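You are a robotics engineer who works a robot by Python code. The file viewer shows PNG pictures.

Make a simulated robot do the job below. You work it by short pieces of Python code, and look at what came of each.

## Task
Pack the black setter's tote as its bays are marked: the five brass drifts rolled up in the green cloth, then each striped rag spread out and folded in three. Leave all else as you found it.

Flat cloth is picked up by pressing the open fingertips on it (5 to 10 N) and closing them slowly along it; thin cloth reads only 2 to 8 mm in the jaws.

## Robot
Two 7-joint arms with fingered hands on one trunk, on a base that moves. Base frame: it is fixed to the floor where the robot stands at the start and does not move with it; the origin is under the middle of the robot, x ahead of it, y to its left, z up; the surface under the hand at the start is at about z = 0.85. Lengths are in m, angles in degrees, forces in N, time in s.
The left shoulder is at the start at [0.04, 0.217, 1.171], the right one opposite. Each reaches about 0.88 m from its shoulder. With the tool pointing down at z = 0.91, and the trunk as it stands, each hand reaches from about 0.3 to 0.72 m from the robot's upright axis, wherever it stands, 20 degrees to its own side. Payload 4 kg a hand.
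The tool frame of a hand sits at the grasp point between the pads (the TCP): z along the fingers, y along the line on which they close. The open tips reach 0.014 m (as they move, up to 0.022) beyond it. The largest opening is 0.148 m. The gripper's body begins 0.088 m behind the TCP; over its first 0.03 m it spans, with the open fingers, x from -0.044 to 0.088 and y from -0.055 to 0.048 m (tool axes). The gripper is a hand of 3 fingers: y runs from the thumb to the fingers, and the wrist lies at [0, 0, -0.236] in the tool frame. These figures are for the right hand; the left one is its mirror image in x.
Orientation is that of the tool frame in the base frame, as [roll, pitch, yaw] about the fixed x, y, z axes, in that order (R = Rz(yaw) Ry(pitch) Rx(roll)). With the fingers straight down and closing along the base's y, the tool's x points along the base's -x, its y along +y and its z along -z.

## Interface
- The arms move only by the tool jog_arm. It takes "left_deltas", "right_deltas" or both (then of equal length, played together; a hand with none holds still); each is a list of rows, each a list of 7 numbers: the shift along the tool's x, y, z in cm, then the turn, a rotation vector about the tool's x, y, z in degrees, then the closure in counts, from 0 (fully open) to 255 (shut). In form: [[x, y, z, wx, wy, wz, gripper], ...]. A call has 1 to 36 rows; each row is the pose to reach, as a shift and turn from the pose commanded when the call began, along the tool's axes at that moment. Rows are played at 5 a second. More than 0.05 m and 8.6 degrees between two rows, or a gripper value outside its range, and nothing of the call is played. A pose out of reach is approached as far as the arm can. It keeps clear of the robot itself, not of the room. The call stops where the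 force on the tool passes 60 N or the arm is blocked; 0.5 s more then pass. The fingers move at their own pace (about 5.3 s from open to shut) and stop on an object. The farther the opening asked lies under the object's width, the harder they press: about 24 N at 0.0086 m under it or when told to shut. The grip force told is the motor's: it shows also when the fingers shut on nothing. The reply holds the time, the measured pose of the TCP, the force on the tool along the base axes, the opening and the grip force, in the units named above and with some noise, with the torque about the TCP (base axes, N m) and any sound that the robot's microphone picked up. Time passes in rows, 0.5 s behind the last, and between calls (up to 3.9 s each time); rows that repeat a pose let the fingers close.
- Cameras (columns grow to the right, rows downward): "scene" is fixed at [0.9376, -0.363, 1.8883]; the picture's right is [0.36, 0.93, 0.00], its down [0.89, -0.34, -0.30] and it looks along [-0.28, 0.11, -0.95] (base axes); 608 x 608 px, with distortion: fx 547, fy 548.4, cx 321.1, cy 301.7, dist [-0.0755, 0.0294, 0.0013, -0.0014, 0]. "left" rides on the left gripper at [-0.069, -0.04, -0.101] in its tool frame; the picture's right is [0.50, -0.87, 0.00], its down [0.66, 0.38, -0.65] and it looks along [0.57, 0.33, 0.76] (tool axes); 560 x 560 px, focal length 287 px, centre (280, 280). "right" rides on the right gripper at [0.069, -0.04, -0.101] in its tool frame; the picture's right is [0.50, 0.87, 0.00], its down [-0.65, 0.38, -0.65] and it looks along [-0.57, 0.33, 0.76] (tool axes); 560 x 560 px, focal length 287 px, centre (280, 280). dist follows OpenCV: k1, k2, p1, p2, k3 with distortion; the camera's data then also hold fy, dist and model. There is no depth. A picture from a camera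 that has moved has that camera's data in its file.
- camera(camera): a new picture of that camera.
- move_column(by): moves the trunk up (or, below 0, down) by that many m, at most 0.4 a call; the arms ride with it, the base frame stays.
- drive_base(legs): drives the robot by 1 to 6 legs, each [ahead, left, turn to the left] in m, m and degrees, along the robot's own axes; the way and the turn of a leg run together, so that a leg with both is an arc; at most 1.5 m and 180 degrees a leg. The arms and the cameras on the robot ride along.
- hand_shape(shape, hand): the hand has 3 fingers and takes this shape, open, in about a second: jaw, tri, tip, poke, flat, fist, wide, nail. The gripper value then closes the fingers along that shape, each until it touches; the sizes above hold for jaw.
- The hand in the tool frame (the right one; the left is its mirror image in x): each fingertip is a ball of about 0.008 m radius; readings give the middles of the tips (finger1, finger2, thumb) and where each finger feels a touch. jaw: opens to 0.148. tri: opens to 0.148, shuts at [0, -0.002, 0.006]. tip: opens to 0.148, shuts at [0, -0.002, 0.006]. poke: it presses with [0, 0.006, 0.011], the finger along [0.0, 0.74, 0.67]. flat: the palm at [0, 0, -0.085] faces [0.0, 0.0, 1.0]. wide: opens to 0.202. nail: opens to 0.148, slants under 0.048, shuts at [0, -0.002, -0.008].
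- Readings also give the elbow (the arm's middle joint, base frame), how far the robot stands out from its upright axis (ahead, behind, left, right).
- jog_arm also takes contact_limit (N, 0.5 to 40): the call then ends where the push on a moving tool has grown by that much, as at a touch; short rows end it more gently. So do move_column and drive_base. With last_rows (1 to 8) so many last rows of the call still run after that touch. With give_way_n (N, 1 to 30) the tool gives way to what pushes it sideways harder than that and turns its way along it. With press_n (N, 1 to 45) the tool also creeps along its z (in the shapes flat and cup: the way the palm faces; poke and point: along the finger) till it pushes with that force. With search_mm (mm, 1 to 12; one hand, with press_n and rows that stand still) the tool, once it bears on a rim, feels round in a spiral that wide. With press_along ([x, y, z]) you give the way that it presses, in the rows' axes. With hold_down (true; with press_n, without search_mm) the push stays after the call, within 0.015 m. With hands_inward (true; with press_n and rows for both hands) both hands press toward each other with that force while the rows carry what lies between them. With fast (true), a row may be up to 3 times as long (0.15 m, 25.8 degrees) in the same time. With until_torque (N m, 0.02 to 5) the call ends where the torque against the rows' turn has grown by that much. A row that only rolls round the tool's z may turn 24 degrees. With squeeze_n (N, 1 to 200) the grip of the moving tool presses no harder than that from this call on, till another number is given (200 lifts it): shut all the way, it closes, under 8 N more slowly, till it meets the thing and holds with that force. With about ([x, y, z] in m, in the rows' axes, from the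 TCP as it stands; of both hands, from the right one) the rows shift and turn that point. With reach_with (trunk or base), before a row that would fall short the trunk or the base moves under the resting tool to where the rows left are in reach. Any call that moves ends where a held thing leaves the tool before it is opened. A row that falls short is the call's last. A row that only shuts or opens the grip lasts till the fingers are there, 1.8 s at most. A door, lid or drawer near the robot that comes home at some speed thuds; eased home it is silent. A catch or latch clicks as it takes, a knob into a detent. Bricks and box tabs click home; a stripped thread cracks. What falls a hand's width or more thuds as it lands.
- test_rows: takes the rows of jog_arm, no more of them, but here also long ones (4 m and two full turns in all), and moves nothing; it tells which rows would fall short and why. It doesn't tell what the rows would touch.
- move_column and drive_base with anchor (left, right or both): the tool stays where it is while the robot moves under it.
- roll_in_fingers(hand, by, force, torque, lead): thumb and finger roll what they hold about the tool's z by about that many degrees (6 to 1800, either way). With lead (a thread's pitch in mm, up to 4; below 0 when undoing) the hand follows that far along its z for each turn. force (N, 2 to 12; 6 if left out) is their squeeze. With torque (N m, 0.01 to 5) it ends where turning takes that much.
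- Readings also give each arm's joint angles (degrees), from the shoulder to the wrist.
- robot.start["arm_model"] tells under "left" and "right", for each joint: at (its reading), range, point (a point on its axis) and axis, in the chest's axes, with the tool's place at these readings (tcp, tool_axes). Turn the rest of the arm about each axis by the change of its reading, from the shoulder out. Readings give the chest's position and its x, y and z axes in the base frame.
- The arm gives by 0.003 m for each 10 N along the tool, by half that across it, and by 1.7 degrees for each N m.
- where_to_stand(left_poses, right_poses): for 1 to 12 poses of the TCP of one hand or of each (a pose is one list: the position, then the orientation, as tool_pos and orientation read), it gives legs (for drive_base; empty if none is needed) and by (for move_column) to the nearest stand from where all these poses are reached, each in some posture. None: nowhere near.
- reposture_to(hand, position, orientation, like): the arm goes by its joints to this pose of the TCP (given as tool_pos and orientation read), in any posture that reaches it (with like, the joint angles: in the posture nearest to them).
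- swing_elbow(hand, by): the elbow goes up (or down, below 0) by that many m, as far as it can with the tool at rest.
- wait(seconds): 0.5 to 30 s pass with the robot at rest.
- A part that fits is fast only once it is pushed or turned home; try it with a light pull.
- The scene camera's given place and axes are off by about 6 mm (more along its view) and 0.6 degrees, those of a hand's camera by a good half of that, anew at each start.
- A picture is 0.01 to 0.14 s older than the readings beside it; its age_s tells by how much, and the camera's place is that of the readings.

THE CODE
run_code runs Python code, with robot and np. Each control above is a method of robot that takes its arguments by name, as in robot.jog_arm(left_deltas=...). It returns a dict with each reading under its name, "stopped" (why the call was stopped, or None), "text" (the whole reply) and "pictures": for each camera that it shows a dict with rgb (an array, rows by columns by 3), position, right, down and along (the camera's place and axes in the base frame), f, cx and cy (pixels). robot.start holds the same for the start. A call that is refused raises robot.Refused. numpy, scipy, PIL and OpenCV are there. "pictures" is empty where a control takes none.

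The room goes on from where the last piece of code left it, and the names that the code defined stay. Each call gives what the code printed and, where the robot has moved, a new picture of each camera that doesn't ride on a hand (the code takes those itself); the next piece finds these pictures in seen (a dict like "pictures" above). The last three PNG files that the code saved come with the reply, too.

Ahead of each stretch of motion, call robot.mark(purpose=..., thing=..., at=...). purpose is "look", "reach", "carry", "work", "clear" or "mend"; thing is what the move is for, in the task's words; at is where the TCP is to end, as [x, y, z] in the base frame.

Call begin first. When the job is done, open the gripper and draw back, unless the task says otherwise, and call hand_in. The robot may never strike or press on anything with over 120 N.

Request:
begin()

```text
The code runs in /workdir/runs/start0.
clock: 0.0
left_tool_pos: [0.4534, -0.0062, 1.0493]
left_orientation: [-180.0, 0.1, 180.0]
left_wrist_force: [0.0, 0.0, 0.0]
left_ft_torque: [0.0, 0.0, 0.0]
left_finger_gap: 0.1479
left_grip_force: 0.2
left_shape: jaw
left_fingertips: [[-0.071, 0.0414, 0.006], [0.0711, 0.0412, 0.0064], [0.0001, -0.0821, 0.006]]
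left_joint angles: [102.2, 12.6, -84.8, 96.3, -117.7, 118.7, -45.2]
left_elbow: [0.394, 0.267, 1.25]
right_tool_pos: [0.4138, -0.3486, 1.0396]
right_orientation: [179.9, -0.2, 179.9]
right_wrist_force: [0.0, 0.0, 0.0]
right_ft_torque: [0.0, 0.0, 0.0]
right_finger_gap: 0.1479
right_grip_force: 0.1
right_shape: jaw
right_fingertips: [[0.071, 0.0413, 0.0061], [-0.0706, 0.0408, 0.0059], [0.0005, -0.081, 0.0069]]
right_joint angles: [-29.8, 130.1, 25.6, 114.3, -84.3, 80.2, 105.2]
right_elbow: [0.185, -0.488, 1.37]
trunk travel left (down, up): [-0.341, 0.164]
robot x, y, heading: [0.0037, -0.0037, -0.2]
stands out: [0.55, 0.28, 0.32, 0.57]
chest position: [0.005, -0.0018, 1.1697]
chest axes: [[1.0, 0.0, -0.0042], [0.0, 1.0, 0.0015], [0.0042, -0.0015, 1.0]]
at 0 s; pictures: scene
```

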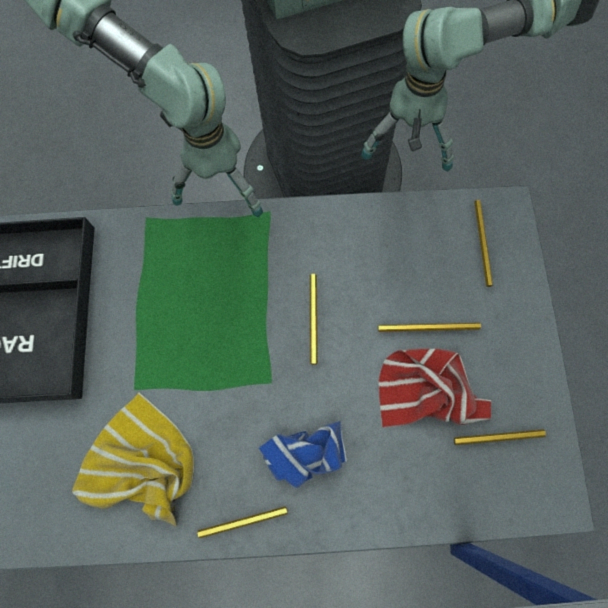

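```python
import numpy as np, cv2
from PIL import Image
print(robot.start.keys())
for k,v in robot.start.items():
    if k not in ('pictures','text'): print(k, v)
p=robot.start['pictures']['scene']
print({k:v for k,v in p.items() if k!='rgb'})
S0=p
Image.fromarray(p['rgb']).resize((1216,1216),Image.LANCZOS).save('s0.png')
for c in ('left','right'):
    r=robot.camera(camera=c)
    q=r['pictures'][c]
    print({k:v for k,v in q.items() if k!='rgb'})
    Image.fromarray(q['rgb']).resize((1120,1120),Image.LANCZOS).save(c+'.png')
    globals()['P0'+c]=q
```

```text
dict_keys(['stopped', 'text', 'clock', 'left_tool_pos', 'left_orientation', 'left_wrist_force', 'left_ft_torque', 'left_finger_gap', 'left_grip_force', 'left_shape', 'left_fingertips', 'left_joint angles', 'left_elbow', 'right_tool_pos', 'right_orientation', 'right_wrist_force', 'right_ft_torque', 'right_finger_gap', 'right_grip_force', 'right_shape', 'right_fingertips', 'right_joint angles', 'right_elbow', 'trunk travel left (down, up)', 'robot x, y, heading', 'stands out', 'chest position', 'chest axes', 'pictures', 'arm_model'])
stopped None
clock 0.0
left_tool_pos [0.4534, -0.0062, 1.0493]
left_orientation [-180.0, 0.1, 180.0]
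left_wrist_force [0.0, 0.0, 0.0]
left_ft_torque [0.0, 0.0, 0.0]
left_finger_gap 0.1479
left_grip_force 0.2
left_shape jaw
left_fingertips [[-0.071, 0.0414, 0.006], [0.0711, 0.0412, 0.0064], [0.0001, -0.0821, 0.006]]
left_joint angles [102.2, 12.6, -84.8, 96.3, -117.7, 118.7, -45.2]
left_elbow [0.394, 0.267, 1.25]
right_tool_pos [0.4138, -0.3486, 1.0396]
right_orientation [179.9, -0.2, 179.9]
right_wrist_force [0.0, 0.0, 0.0]
right_ft_torque [0.0, 0.0, 0.0]
right_finger_gap 0.1479
right_grip_force 0.1
right_shape jaw
right_fingertips [[0.071, 0.0413, 0.0061], [-0.0706, 0.0408, 0.0059], [0.0005, -0.081, 0.0069]]
right_joint angles [-29.8, 130.1, 25.6, 114.3, -84.3, 80.2, 105.2]
right_elbow [0.185, -0.488, 1.37]
trunk travel left (down, up) [-0.341, 0.164]
robot x, y, heading [0.0037, -0.0037, -0.2]
stands out [0.55, 0.28, 0.32, 0.57]
chest position [0.005, -0.0018, 1.1697]
chest axes [[1.0, 0.0, -0.0042], [0.0, 1.0, 0.0015], [0.0042, -0.0015, 1.0]]
arm_model {'left': {'at': [102.24, 12.63, -84.78, 96.34, -117.72, 118.72, -45.23], 'range': [[-66.0, 170.0], [-23.0, 147.0], [-147.0, 147.0], [2.0, 144.0], [-164.0, 164.0], [-164.0, 164.0], [-172.0, 172.0]], 'point': [[0.035, 0.1482, 0.0008], [0.035, 0.2183, 0.0006], [0.1394, 0.2423, 0.0237], [0.3888, 0.2691, 0.0817], [0.4256, 0.1844, 0.0985], [0.4419, -0.0026, 0.1199], [0.4425, -0.0027, 0.0649]], 'axis': [[0.0, -1.0, 0.0015], [-0.2162, 0.0015, 0.9764], [-0.9527, -0.2189, -0.2106], [0.2347, -0.0902, -0.9679], [-0.0864, 0.9898, -0.1132], [0.6044, 0.6159, 0.5054], [-0.0108, 0.0022, 0.9999]], 'slides': [False, False, False, False, False, False, False], 'tcp': [0.4444, -0.0031, -0.1158], 'tool_axes': [[-0.9999, 0.0, -0.0108], [0.0, 1.0, -0.0022], [0.0108, -0.0022, -0.9999]]}, 'right': {'at': [-29.84, 130.09, 25.64, 114.3, -84.32, 80.18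, 105.18], 'range': [[-66.0, 170.0], [-23.0, 147.0], [-147.0, 147.0], [2.0, 144.0], [-164.0, 164.0], [-164.0, 164.0], [-172.0, 172.0]], 'point': [[0.035, -0.1447, 0.0012], [0.035, -0.2148, 0.0013], [0.0699, -0.2985, 0.0628], [0.1797, -0.4856, 0.2015], [0.2652, -0.4525, 0.1816], [0.4036, -0.3452, 0.1108], [0.4039, -0.3453, 0.0558]], 'axis': [[0.0, -1.0, 0.0015], [-0.8695, 0.0007, 0.4938], [0.318, -0.7642, 0.5611], [-0.0357, 0.5817, 0.8126], [0.7326, 0.5683, -0.3746], [-0.2223, 0.8355, -0.5025], [0.0056, -0.0012, -1.0]], 'slides': [False, False, False, False, False, False, False], 'tcp': [0.4049, -0.3455, -0.1248], 'tool_axes': [[-1.0, 0.0019, -0.0056], [0.0019, 1.0, -0.0012], [0.0056, -0.0012, -1.0]]}}
{'position': array([ 0.9376, -0.363 ,  1.8883]), 'right': array([0.3563, 0.9344, 0.    ]), 'down': array([ 0.891 , -0.3397, -0.3012]), 'along': array([-0.2814,  0.1073, -0.9536]), 'f': 547.0, 'cx': 321.1, 'cy': 301.7, 'fy': 548.4, 'dist': array([-0.0755,  0.0294,  0.0013, -0.0014,  0.    ]), 'model': 'radial', 'age_s': 0.05}
{'position': array([ 0.5215, -0.046 ,  1.1507]), 'right': array([-0.5009, -0.8655, -0.003 ]), 'down': array([-0.6569,  0.3779,  0.6524]), 'along': array([-0.5636,  0.3287, -0.7579]), 'f': 287.3, 'cx': 280.0, 'cy': 280.0, 'age_s': 0.046}
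{'position': array([ 0.3454, -0.3881,  1.1403]), 'right': array([-0.4976,  0.8675,  0.0034]), 'down': array([0.6578, 0.3747, 0.6533]), 'along': array([ 0.5654,  0.3273, -0.7571]), 'f': 287.3, 'cx': 280.0, 'cy': 280.0, 'age_s': 0.03}
at 0 s; pictures: s0.png, left.png, right.png
```

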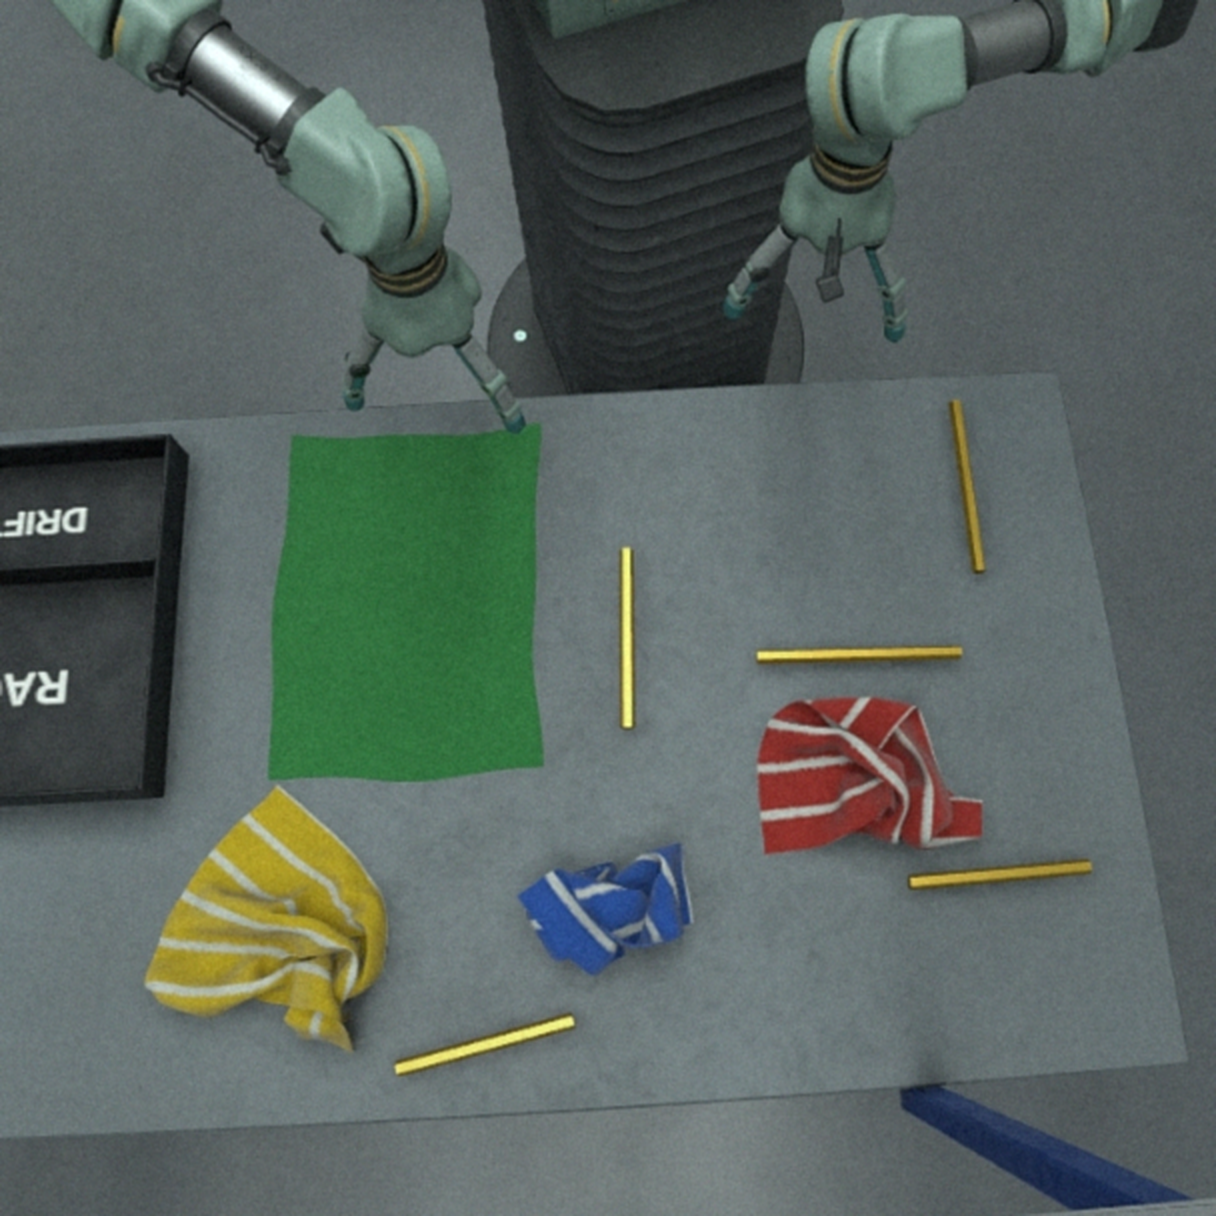

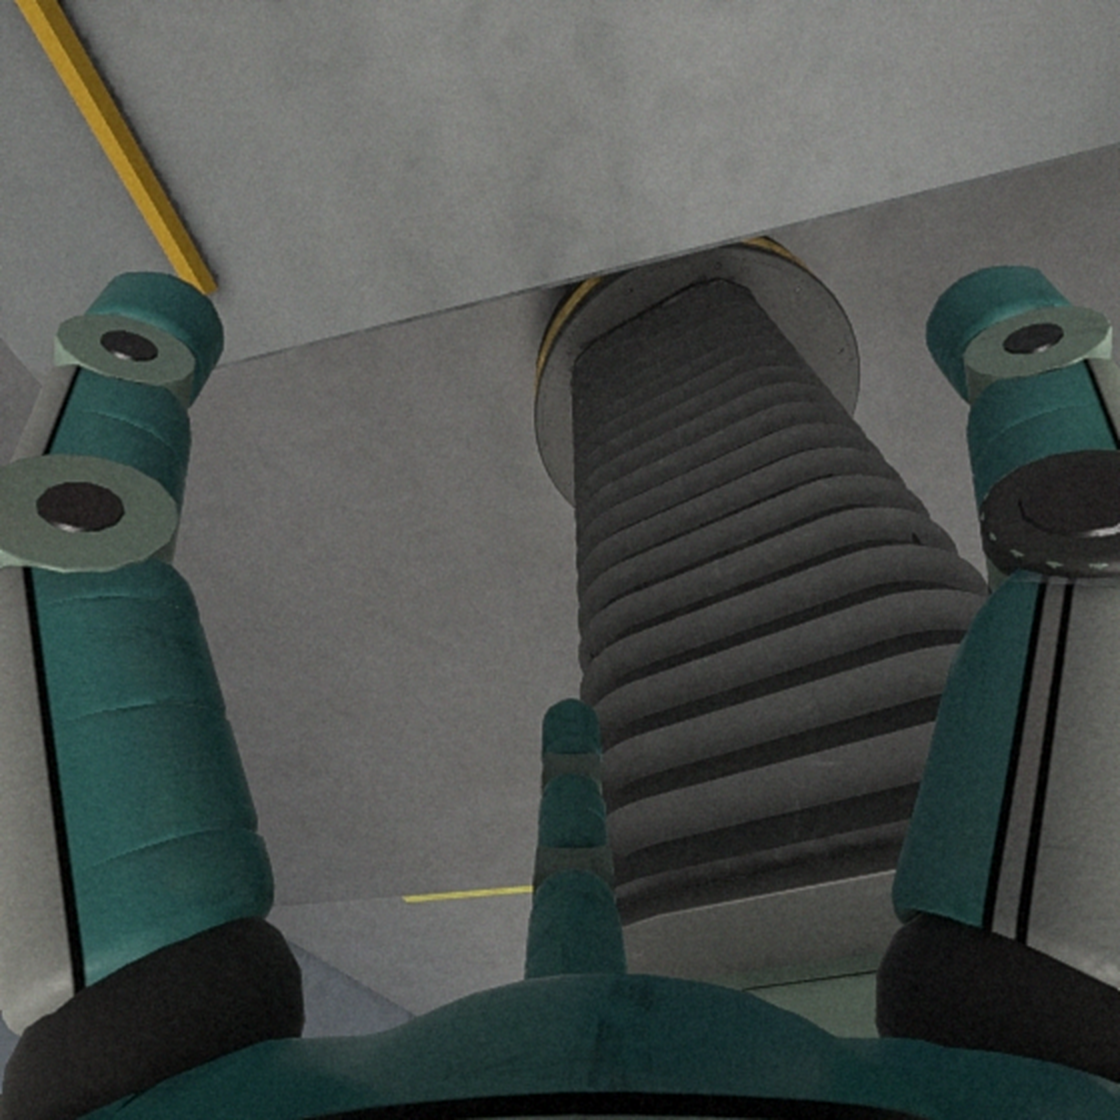

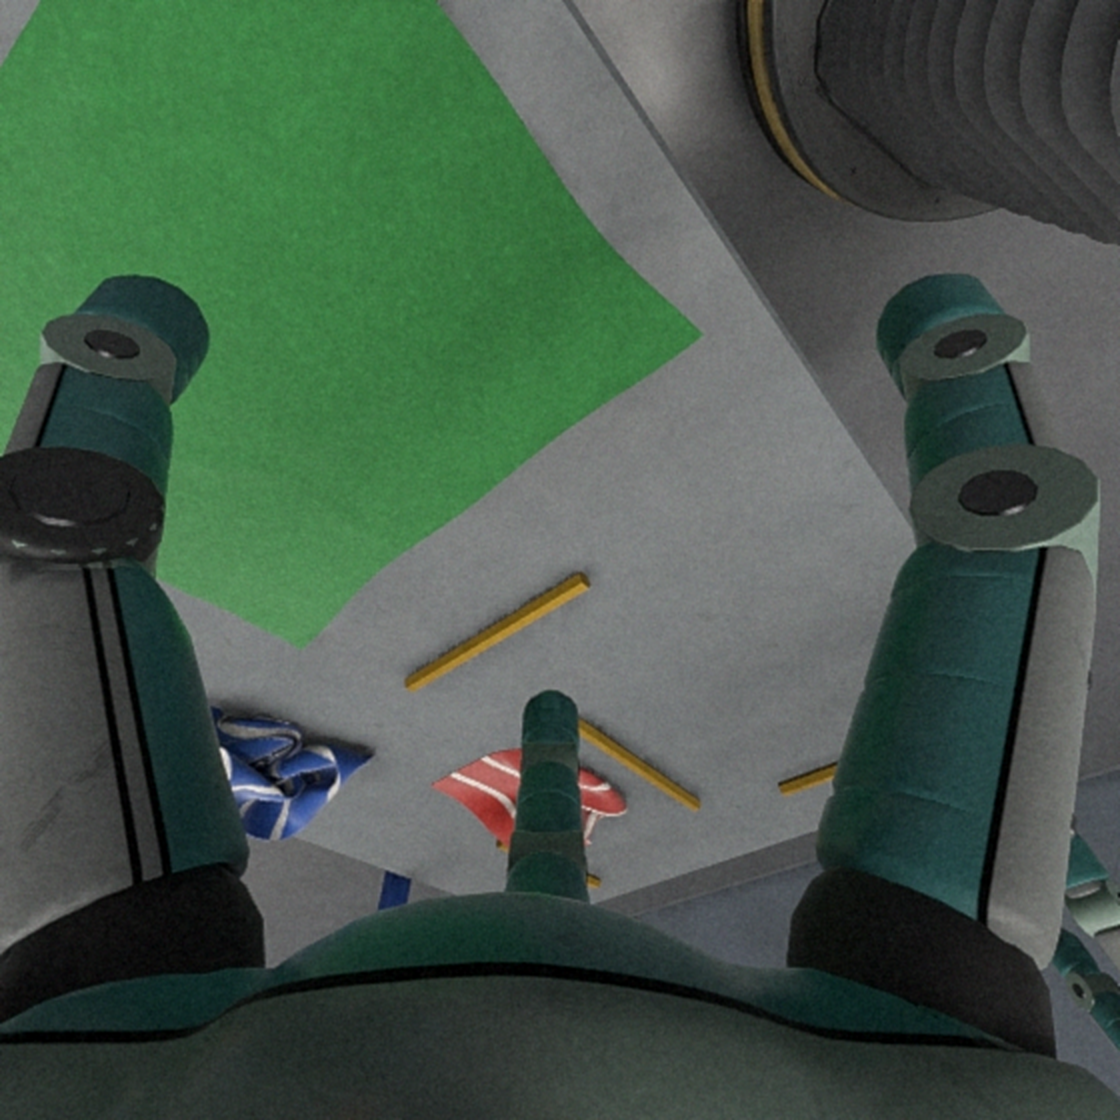

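```python
from scipy.spatial.transform import Rotation as Rot
from PIL import ImageDraw
def camR(p): return np.stack([p['right'],p['down'],p['along']],1)
def proj(p,X):
    X=np.atleast_2d(np.array(X,float)); c=(X-p['position'])@camR(p)
    x=c[:,0]/c[:,2]; y=c[:,1]/c[:,2]
    if 'dist' in p and p['dist'] is not None:
        k1,k2,p1,p2,k3=p['dist']; r2=x*x+y*y; d=1+k1*r2+k2*r2**2+k3*r2**3
        x,y=x*d+2*p1*x*y+p2*(r2+2*x*x), y*d+p1*(r2+2*y*y)+2*p2*x*y
    uv=np.stack([p['f']*x+p['cx'],p.get('fy',p['f'])*y+p['cy']],1)
    uv[c[:,2]<=0.01]=-1e4
    return uv
def ray(p,uv):
    uv=np.atleast_2d(np.array(uv,float))
    K=np.array([[p['f'],0,p['cx']],[0,p.get('fy',p['f']),p['cy']],[0,0,1]])
    n=cv2.undistortPoints(uv[:,None,:],K,np.array(p.get('dist',np.zeros(5)),float))[:,0]
    d=np.c_[n,np.ones(len(n))]@camR(p).T
    return d/np.linalg.norm(d,axis=1,keepdims=True)
def onz(p,uv,z=0.85):
    d=ray(p,uv); t=(z-p['position'][2])/d[:,2]
    return p['position']+d*t[:,None]
def tri(obs):
    A=np.zeros((3,3));b=np.zeros(3)
    for p,uv in obs:
        d=ray(p,uv)[0]; M=np.eye(3)-np.outer(d,d); A+=M; b+=M@p['position']
    X=np.linalg.solve(A,b)
    return X,[np.round(proj(p,X)[0]-uv,1) for p,uv in obs]
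def shot(c='scene',n=1):
    ps=[robot.camera(camera=c)['pictures'][c] for _ in range(n)]
    q=dict(ps[-1]); q['rgb']=np.mean([a['rgb'].astype(float) for a in ps],0).round().astype(np.uint8); return q
def topview(p,x0,x1,y0,y1,z=0.85,s=1000,name=None,grid=0.05,pts=None):
    # picture: right = +y, down = +x (as the scene camera roughly)
    xs=x0+(np.arange(int((x1-x0)*s))+.5)/s; ys=y0+(np.arange(int((y1-y0)*s))+.5)/s
    Y,X=np.meshgrid(ys,xs)
    uv=proj(p,np.stack([X.ravel(),Y.ravel(),np.full(X.size,z)],1)).reshape(X.shape+(2,)).astype(np.float32)
    im=cv2.remap(p['rgb'],uv[...,0],uv[...,1],cv2.INTER_CUBIC)
    if name:
        I=Image.fromarray(im); D=ImageDraw.Draw(I,'RGBA')
        if grid:
            for g in np.arange(np.ceil(x0/grid)*grid,x1,grid):
                D.line([(0,(g-x0)*s),(I.width,(g-x0)*s)],fill=(255,255,255,50)); D.text((2,(g-x0)*s),'%.2f'%g,fill=(255,255,0,255))
            for g in np.arange(np.ceil(y0/grid)*grid,y1,grid):
                D.line([((g-y0)*s,0),((g-y0)*s,I.height)],fill=(255,255,255,50)); D.text(((g-y0)*s+2,2),'%.2f'%g,fill=(255,255,0,255))
        for q in (pts if pts is not None else []):
            u,v=(q[1]-y0)*s,(q[0]-x0)*s; D.ellipse([u-4,v-4,u+4,v+4],outline=(255,0,255,255))
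        I.save(name)
    return im
def crop(p,u0,v0,u1,v1,k,name):
    Image.fromarray(p['rgb'][v0:v1,u0:u1]).resize((int((u1-u0)*k),int((v1-v0)*k)),Image.BICUBIC).save(name)
S0=shot('scene',8)
topview(S0,0.1,1.25,-1.0,0.45,s=900,name='top.png',grid=0.1)
pts={'gTL':(146,218),'gTR':(270,212),'gBL':(135,389),'gBR':(271,383),
'd1a':(313.5,274),'d1b':(314,363),'d2a':(379,328),'d2b':(481,326),'d3a':(477.5,200),'d3b':(489.5,286),'d4a':(455,441),'d4b':(545,433),'d5a':(198,535),'d5b':(287,511),
'tabTR':(528,187),'tabBR':(593,530),'tabTL':(0,215),'tabBL':(0,569)}
for k,v in pts.items(): print(k,onz(S0,v)[0].round(3))
print(tri([(S0,(270,212.5)),(P0right,(351,167.5))]))
print(tri([(S0,(271,383)),(P0right,(151,324))]))
print(tri([(S0,(313.5,274)),(P0right,(293,290))]))
print(tri([(S0,(477.5,200)),(P0left,(104,145))]))
```

```text
gTL [ 0.327 -0.525  0.85 ]
gTR [ 0.408 -0.276  0.85 ]
gBL [ 0.667 -0.64   0.85 ]
gBR [ 0.749 -0.393  0.85 ]
d1a [ 0.571 -0.24   0.85 ]
d1b [ 0.742 -0.303  0.85 ]
d2a [ 0.722 -0.159  0.85 ]
d2b [0.791 0.032 0.85 ]
d3a [0.538 0.147 0.85 ]
d3b [0.722 0.085 0.85 ]
d4a [ 0.973 -0.11   0.85 ]
d4b [1.022 0.056 0.85 ]
d5a [ 0.958 -0.605  0.85 ]
d5b [ 0.976 -0.443  0.85 ]
tabTR [0.548 0.266 0.85 ]
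tabBR [1.208 0.06  0.85 ]
tabTL [ 0.203 -0.821  0.85 ]
tabBL [ 0.891 -0.955  0.85 ]
(array([ 0.40164178, -0.27296895,  0.83785573]), [array([ 0.9, -1. ]), array([-2.8, -0.6])])
(array([ 0.74720745, -0.39172517,  0.84288311]), [array([ 0.7, -0.3]), array([-1. , -0.3])])
(array([ 0.57012448, -0.23852172,  0.84888584]), [array([ 0.4, -0.3]), array([-0.7, -0.2])])
(array([0.53637229, 0.14912654, 0.84636689]), [array([-0.,  0.]), array([0., 0.])])
at 0 s; pictures: top.png
```

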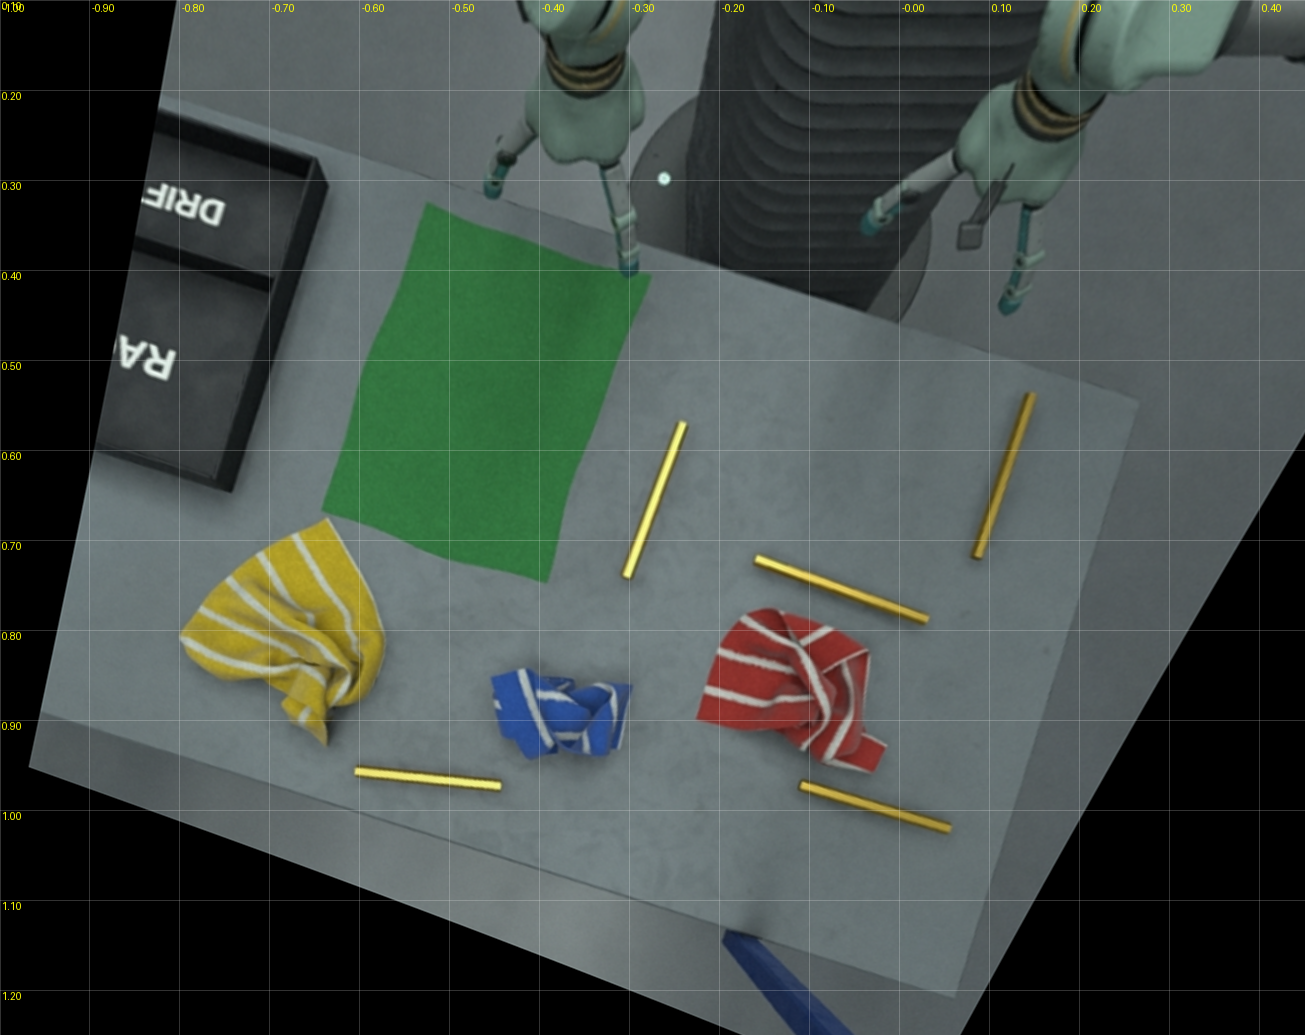

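```python
PL=shot('left',6); PR=shot('right',6)
crop(PL,0,0,140,170,7,'a.png'); crop(PR,90,270,430,450,4,'b.png')
A=np.radians(-17.6); U=np.array([np.cos(A),np.sin(A),0]); V=np.array([-np.sin(A),np.cos(A),0]); Z=np.array([0,0,1.])
def T2B(u,v,z=0): return u*U+v*V+z*Z
def B2T(X):
    X=np.array(X,float); return np.stack([X@U,X@V,X@Z],-1)
def tview(p,u0,u1,v0,v1,z=0.843,s=1000,name=None,grid=0.05,pts=None):
    q=dict(p); 
    for k in ('position','right','down','along'): q[k]=B2T(p[k])
    return topview(q,u0,u1,v0,v1,z,s,name,grid,pts)
def onT(p,uv,z=0.843): return B2T(onz(p,uv,z))
tview(S0,0.35,1.2,-0.8,0.5,s=1100,name='top.png',grid=0.1)
for k,v in pts.items(): print(k,onT(S0,v,0.85 if k[0]=='d' else 0.843)[0].round(3))
print('base rim',onz(PL,[(268,200),(430,190),(385,120),(300,140)],0.1).round(3), onz(PL,[(268,200),(430,190),(385,120),(300,140)],0.25).round(3))
```

```text
gTL [ 0.467 -0.404  0.843]
gTR [ 0.469 -0.14   0.843]
gBL [ 0.829 -0.411  0.843]
gBR [ 0.831 -0.149  0.843]
d1a [ 0.617 -0.056  0.85 ]
d1b [ 0.798 -0.064  0.85 ]
d2a [0.736 0.067 0.85 ]
d2b [0.744 0.269 0.85 ]
d3a [0.468 0.303 0.85 ]
d3b [0.662 0.299 0.85 ]
d4a [0.96  0.189 0.85 ]
d4b [0.958 0.362 0.85 ]
d5a [ 1.096 -0.287  0.85 ]
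d5b [ 1.064 -0.127  0.85 ]
tabTR [0.438 0.422 0.843]
tabBR [1.135 0.425 0.843]
tabTL [ 0.438 -0.725  0.843]
tabBL [ 1.139 -0.644  0.843]
base rim [[ 0.119  0.244  0.1  ]
 [-0.154 -0.309  0.1  ]
 [ 0.165 -0.231  0.1  ]
 [ 0.25   0.036  0.1  ]] [[ 0.177  0.203  0.25 ]
 [-0.057 -0.272  0.25 ]
 [ 0.216 -0.205  0.25 ]
 [ 0.288  0.025  0.25 ]]
at 0 s; pictures: a.png, b.png, top.png
```

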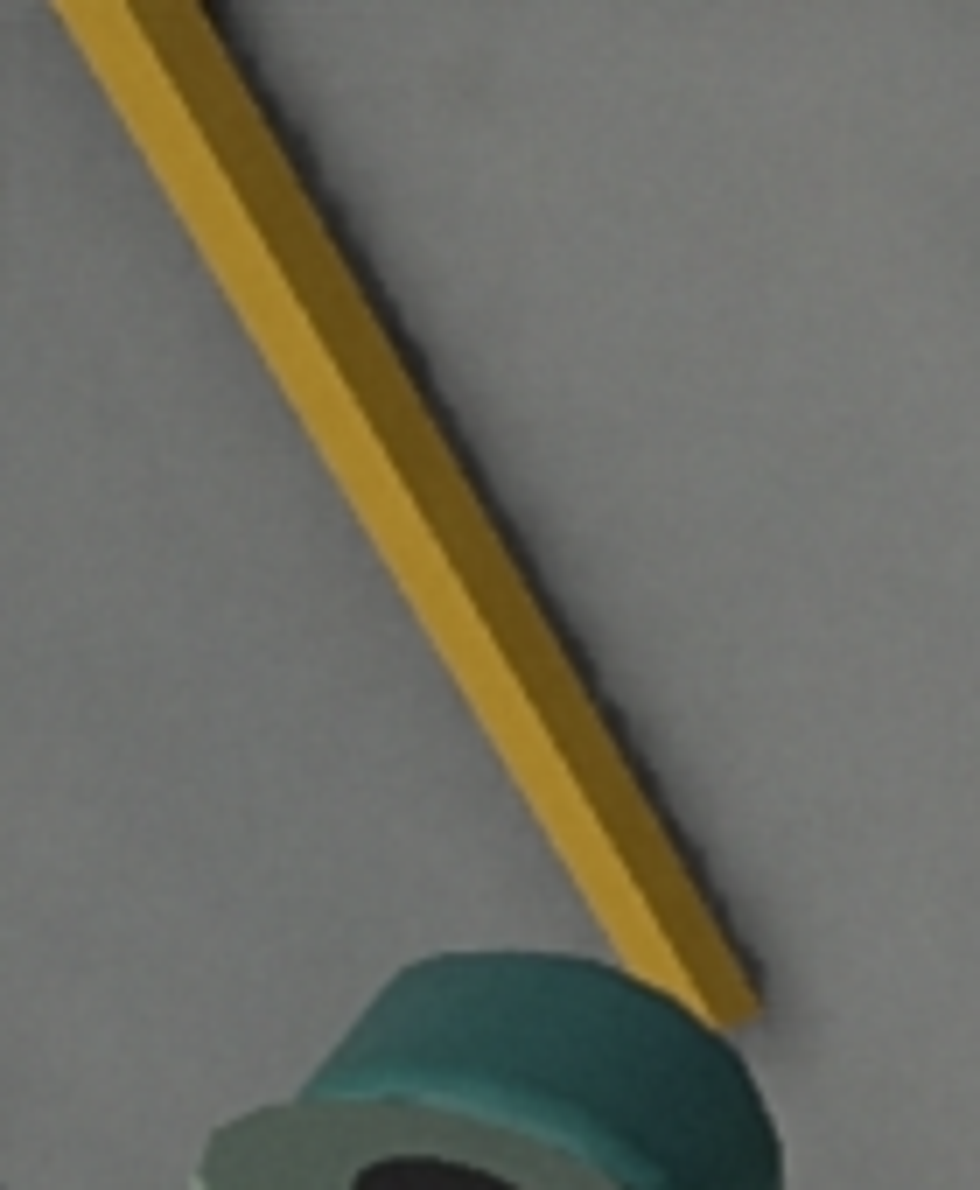

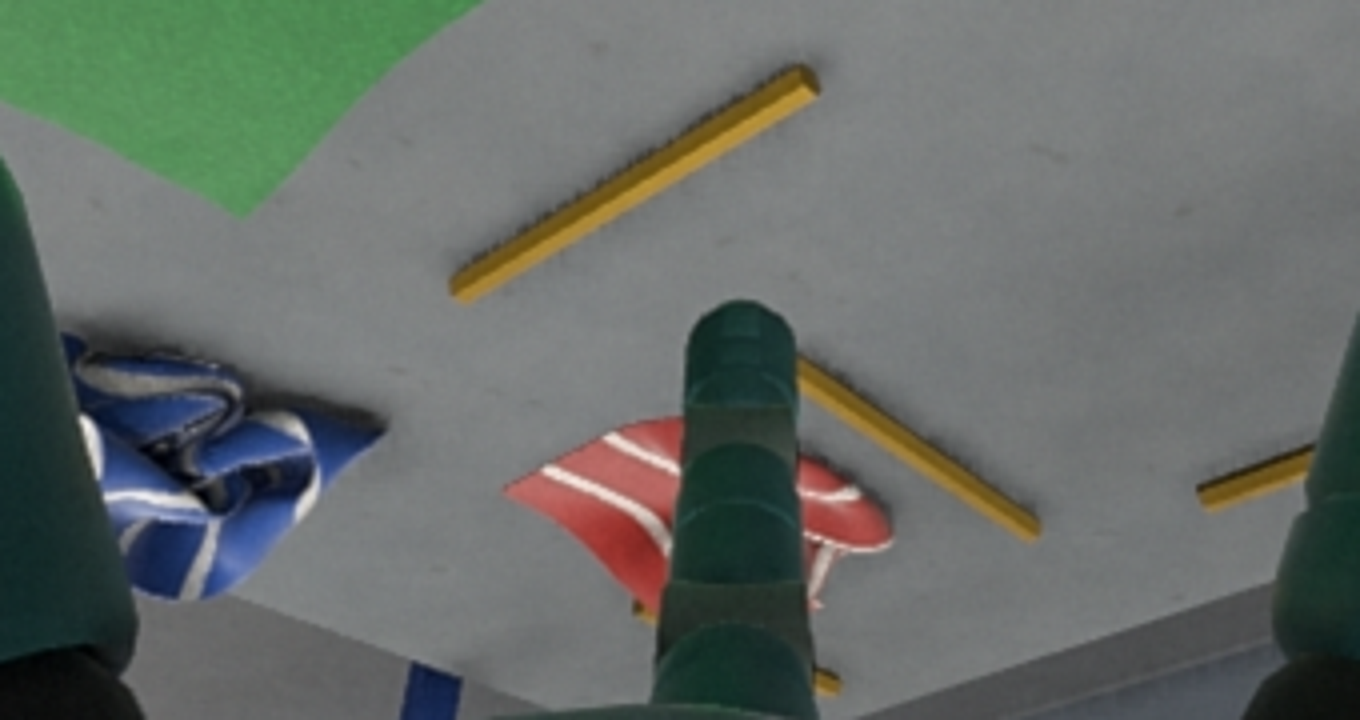

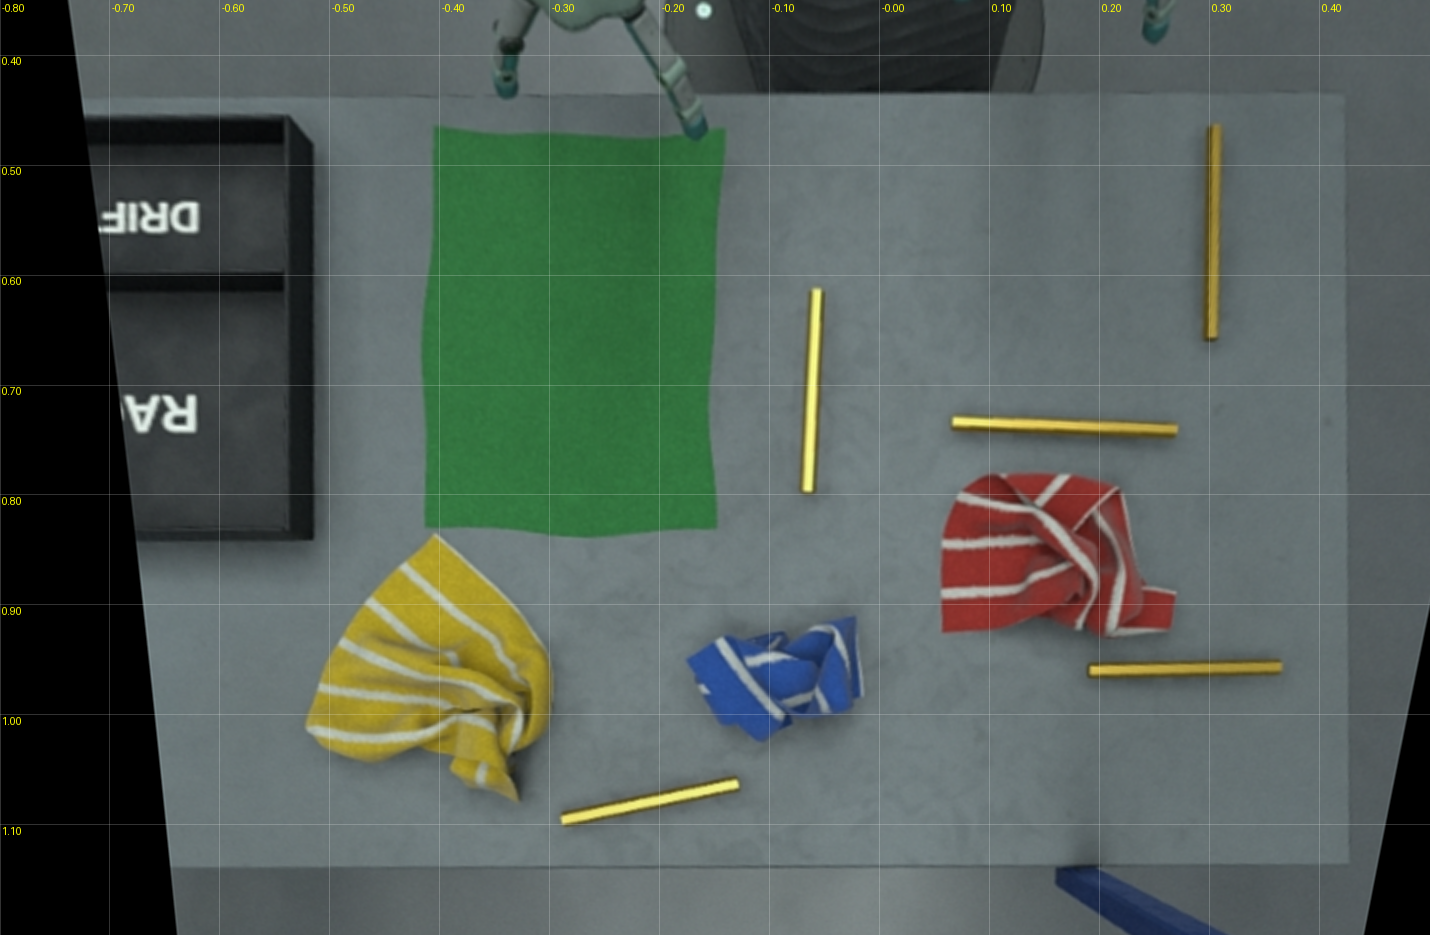

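```python
AM=robot.start['arm_model']
def rodr(a,t):
    a=np.array(a,float);a/=np.linalg.norm(a);K=np.array([[0,-a[2],a[1]],[a[2],0,-a[0]],[-a[1],a[0],0]])
    return np.eye(3)+np.sin(t)*K+(1-np.cos(t))*K@K
def fkc(h,q,full=False):
    m=AM[h];R=np.eye(3);t=np.zeros(3);P=[];Ax=[]
    for i in range(7):
        p=np.array(m['point'][i]);a=np.array(m['axis'][i]);P.append(R@p+t);Ax.append(R@a)
        Ri=rodr(a,np.radians(q[i]-m['at'][i])); t=R@(p-Ri@p)+t; R=R@Ri
    X=R@np.array(m['tcp'])+t; Rt=R@np.array(m['tool_axes']).T
    return (X,Rt,np.array(P),np.array(Ax)) if full else (X,Rt)
for h in ('left','right'):
    X,Rt,P,Ax=fkc(h,AM[h]['at'],True)
    print(h,X,[round(np.degrees(np.arccos(Ax[i]@Ax[i+1])),1) for i in range(6)])
    for e in (2,10,15,20,25,30,40,60,90,120,144):
        q=list(AM[h]['at']);q[3]=e;X,Rt,P,Ax=fkc(h,q,True);print(e,round(np.linalg.norm(P[5]-P[1]),3),end='; ')
    print()
# column corners
crop(S0,220,0,440,210,5,'a.png'); crop(PL,250,100,520,480,3,'b.png'); crop(PR,330,0,560,150,5,'c.png')
def pose(u,v,z,yaw):  # yaw: direction of tool y in table frame
    y=T2B(np.cos(np.radians(yaw)),np.sin(np.radians(yaw)));zz=-Z;R=np.stack([np.cross(y,zz),y,zz],1)
    return list(T2B(u,v,z))+list(Rot.from_matrix(R).as_euler('xyz',degrees=True))
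for nm,ps in {'d5':[pose(1.08,-0.207,0.86,11)],'d4':[pose(0.959,0.275,0.86,0)],'d4d2d3':[pose(0.959,0.275,0.86,0),pose(0.74,0.168,0.86,0),pose(0.565,0.3,0.86,90),pose(0.55,-0.275,0.87,0)]}.items():
    r=robot.where_to_stand(left_poses=ps); print(nm,{k:v for k,v in r.items() if k!='pictures'})
```

```text
left [ 0.4444 -0.0031 -0.1158] [np.float64(90.0), np.float64(90.0), np.float64(90.0), np.float64(90.0), np.float64(60.0), np.float64(60.0)]
2 0.644; 10 0.646; 15 0.646; 20 0.644; 25 0.641; 30 0.637; 40 0.626; 60 0.589; 90 0.501; 120 0.381; 144 0.269; 
right [ 0.4049 -0.3455 -0.1248] [np.float64(90.0), np.float64(90.0), np.float64(90.0), np.float64(90.0), np.float64(60.0), np.float64(60.0)]
2 0.644; 10 0.646; 15 0.646; 20 0.644; 25 0.641; 30 0.637; 40 0.626; 60 0.589; 90 0.501; 120 0.381; 144 0.269; 
d5 {'stopped': None, 'text': 'legs: [[1.2, -0.9, 0.0]]\nby: 0.0', 'legs': [[1.2, -0.9, 0.0]], 'by': 0.0}
d4 {'stopped': None, 'text': 'legs: [[0.225, 0.0, 0.0], [0.0, 0.0, -60.0]]\nby: -0.1', 'legs': [[0.225, 0.0, 0.0], [0.0, 0.0, -60.0]], 'by': -0.1}
d4d2d3 {'stopped': None, 'text': 'legs: [[0.225, -0.075, 0.0], [0.0, 0.0, -90.0]]\nby: -0.1', 'legs': [[0.225, -0.075, 0.0], [0.0, 0.0, -90.0]], 'by': -0.1}
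at 0 s; pictures: scene, a.png, b.png, c.png
```

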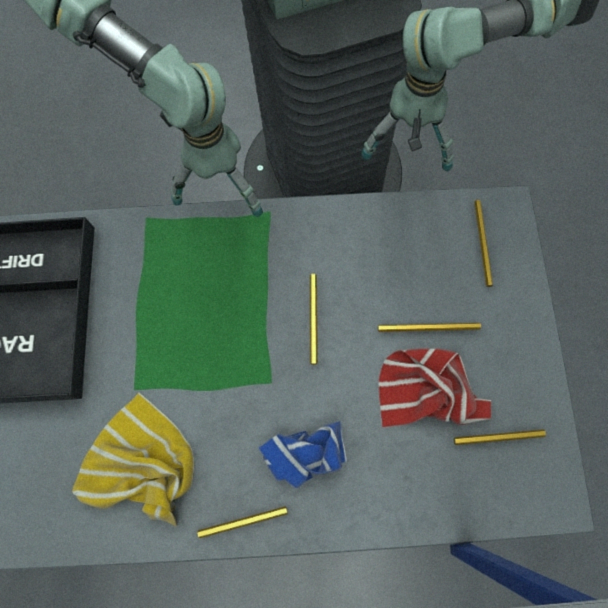

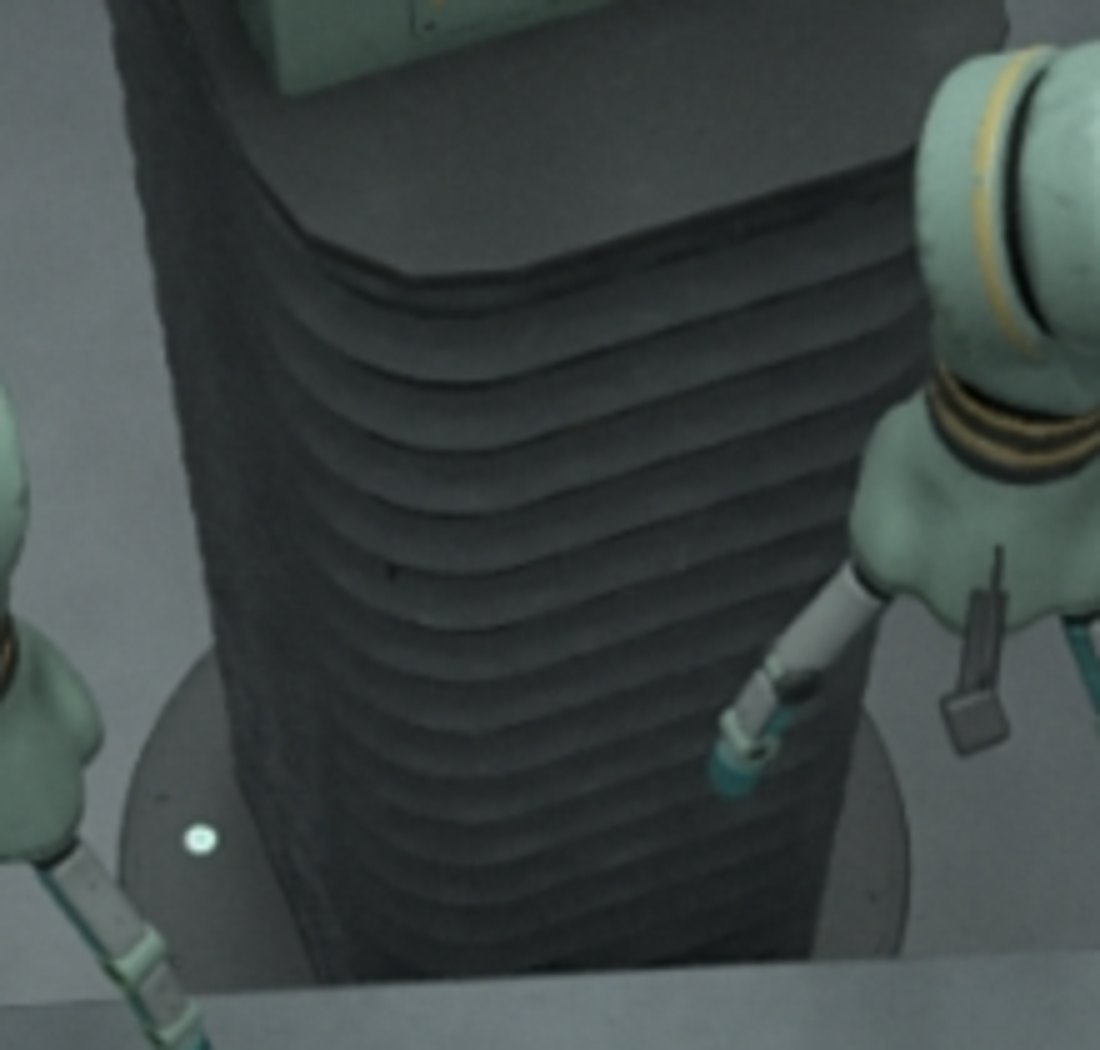

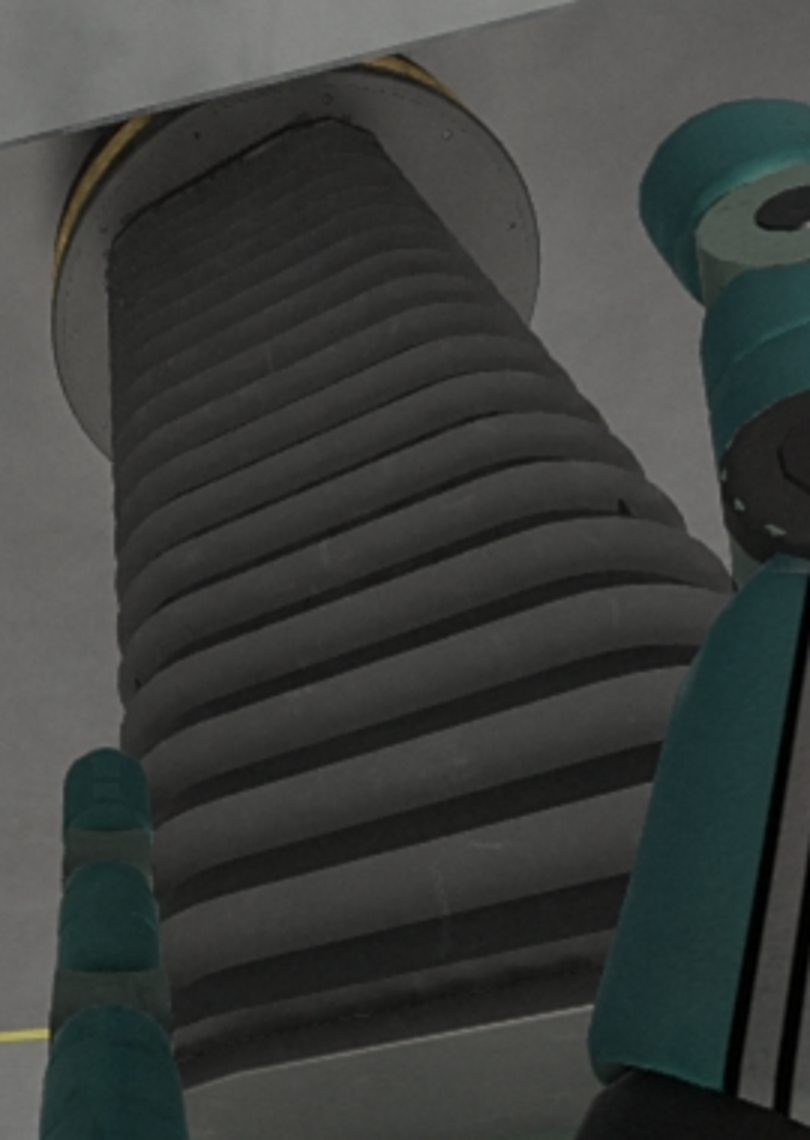

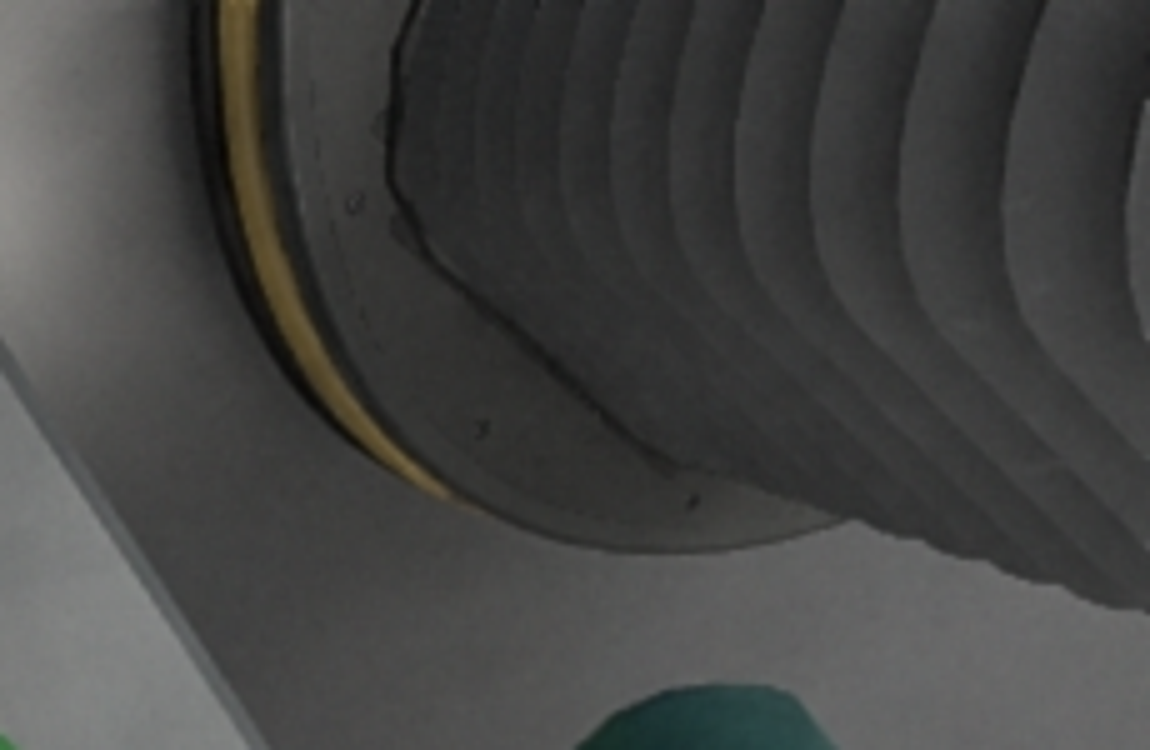

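```python
rim=[(250+x/3,100+y/3) for x,y in [(52,320),(70,410),(105,455),(540,245),(530,320),(505,160),(440,95),(110,170),(170,115)]]
for z in (0.1,0.15,0.2,0.25,0.3):
    P=onz(PL,rim,z)[:,:2];Am=np.c_[2*P,np.ones(len(P))];s=np.linalg.lstsq(Am,(P**2).sum(1),rcond=None)[0];print(z,s[:2].round(3),np.sqrt(s[2]+s[0]**2+s[1]**2).round(3))
a=topview(PL,-0.35,0.35,-0.35,0.35,z=0.17,s=1000,name='a.png');b=topview(PR,-0.35,0.35,-0.35,0.35,z=0.17,s=1000,name='b.png')
print(tri([(S0,(220+395/5,570/5)),(PL,(250+623/3,100+505/3))]))
for z in (0.9,0.95,1.0): print(onz(S0,[(220+x/5,y/5) for x,y in [(305,232),(410,275),(520,265),(910,148),(250,165),(1008,30)]],z).round(3))
```

```text
0.1 [-0.074 -0.002] 0.315
0.15 [-0.046 -0.004] 0.3
0.2 [-0.017 -0.006] 0.285
0.25 [ 0.011 -0.008] 0.27
0.3 [ 0.039 -0.01 ] 0.255
(array([ 0.19438733, -0.13270855,  0.84513938]), [array([ 0.1, -0.6]), array([ 0.2, -1.1])])
[[ 0.048 -0.121  0.9  ]
 [ 0.088 -0.085  0.9  ]
 [ 0.1   -0.036  0.9  ]
 [ 0.1    0.156  0.9  ]
 [ 0.002 -0.131  0.9  ]
 [ 0.05   0.229  0.9  ]]
[[ 0.093 -0.133  0.95 ]
 [ 0.131 -0.099  0.95 ]
 [ 0.143 -0.053  0.95 ]
 [ 0.142  0.13   0.95 ]
 [ 0.049 -0.143  0.95 ]
 [ 0.095  0.199  0.95 ]]
[[ 0.138 -0.145  1.   ]
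 [ 0.174 -0.113  1.   ]
 [ 0.185 -0.069  1.   ]
 [ 0.184  0.104  1.   ]
 [ 0.097 -0.155  1.   ]
 [ 0.14   0.169  1.   ]]
at 0 s; pictures: a.png, b.png
```

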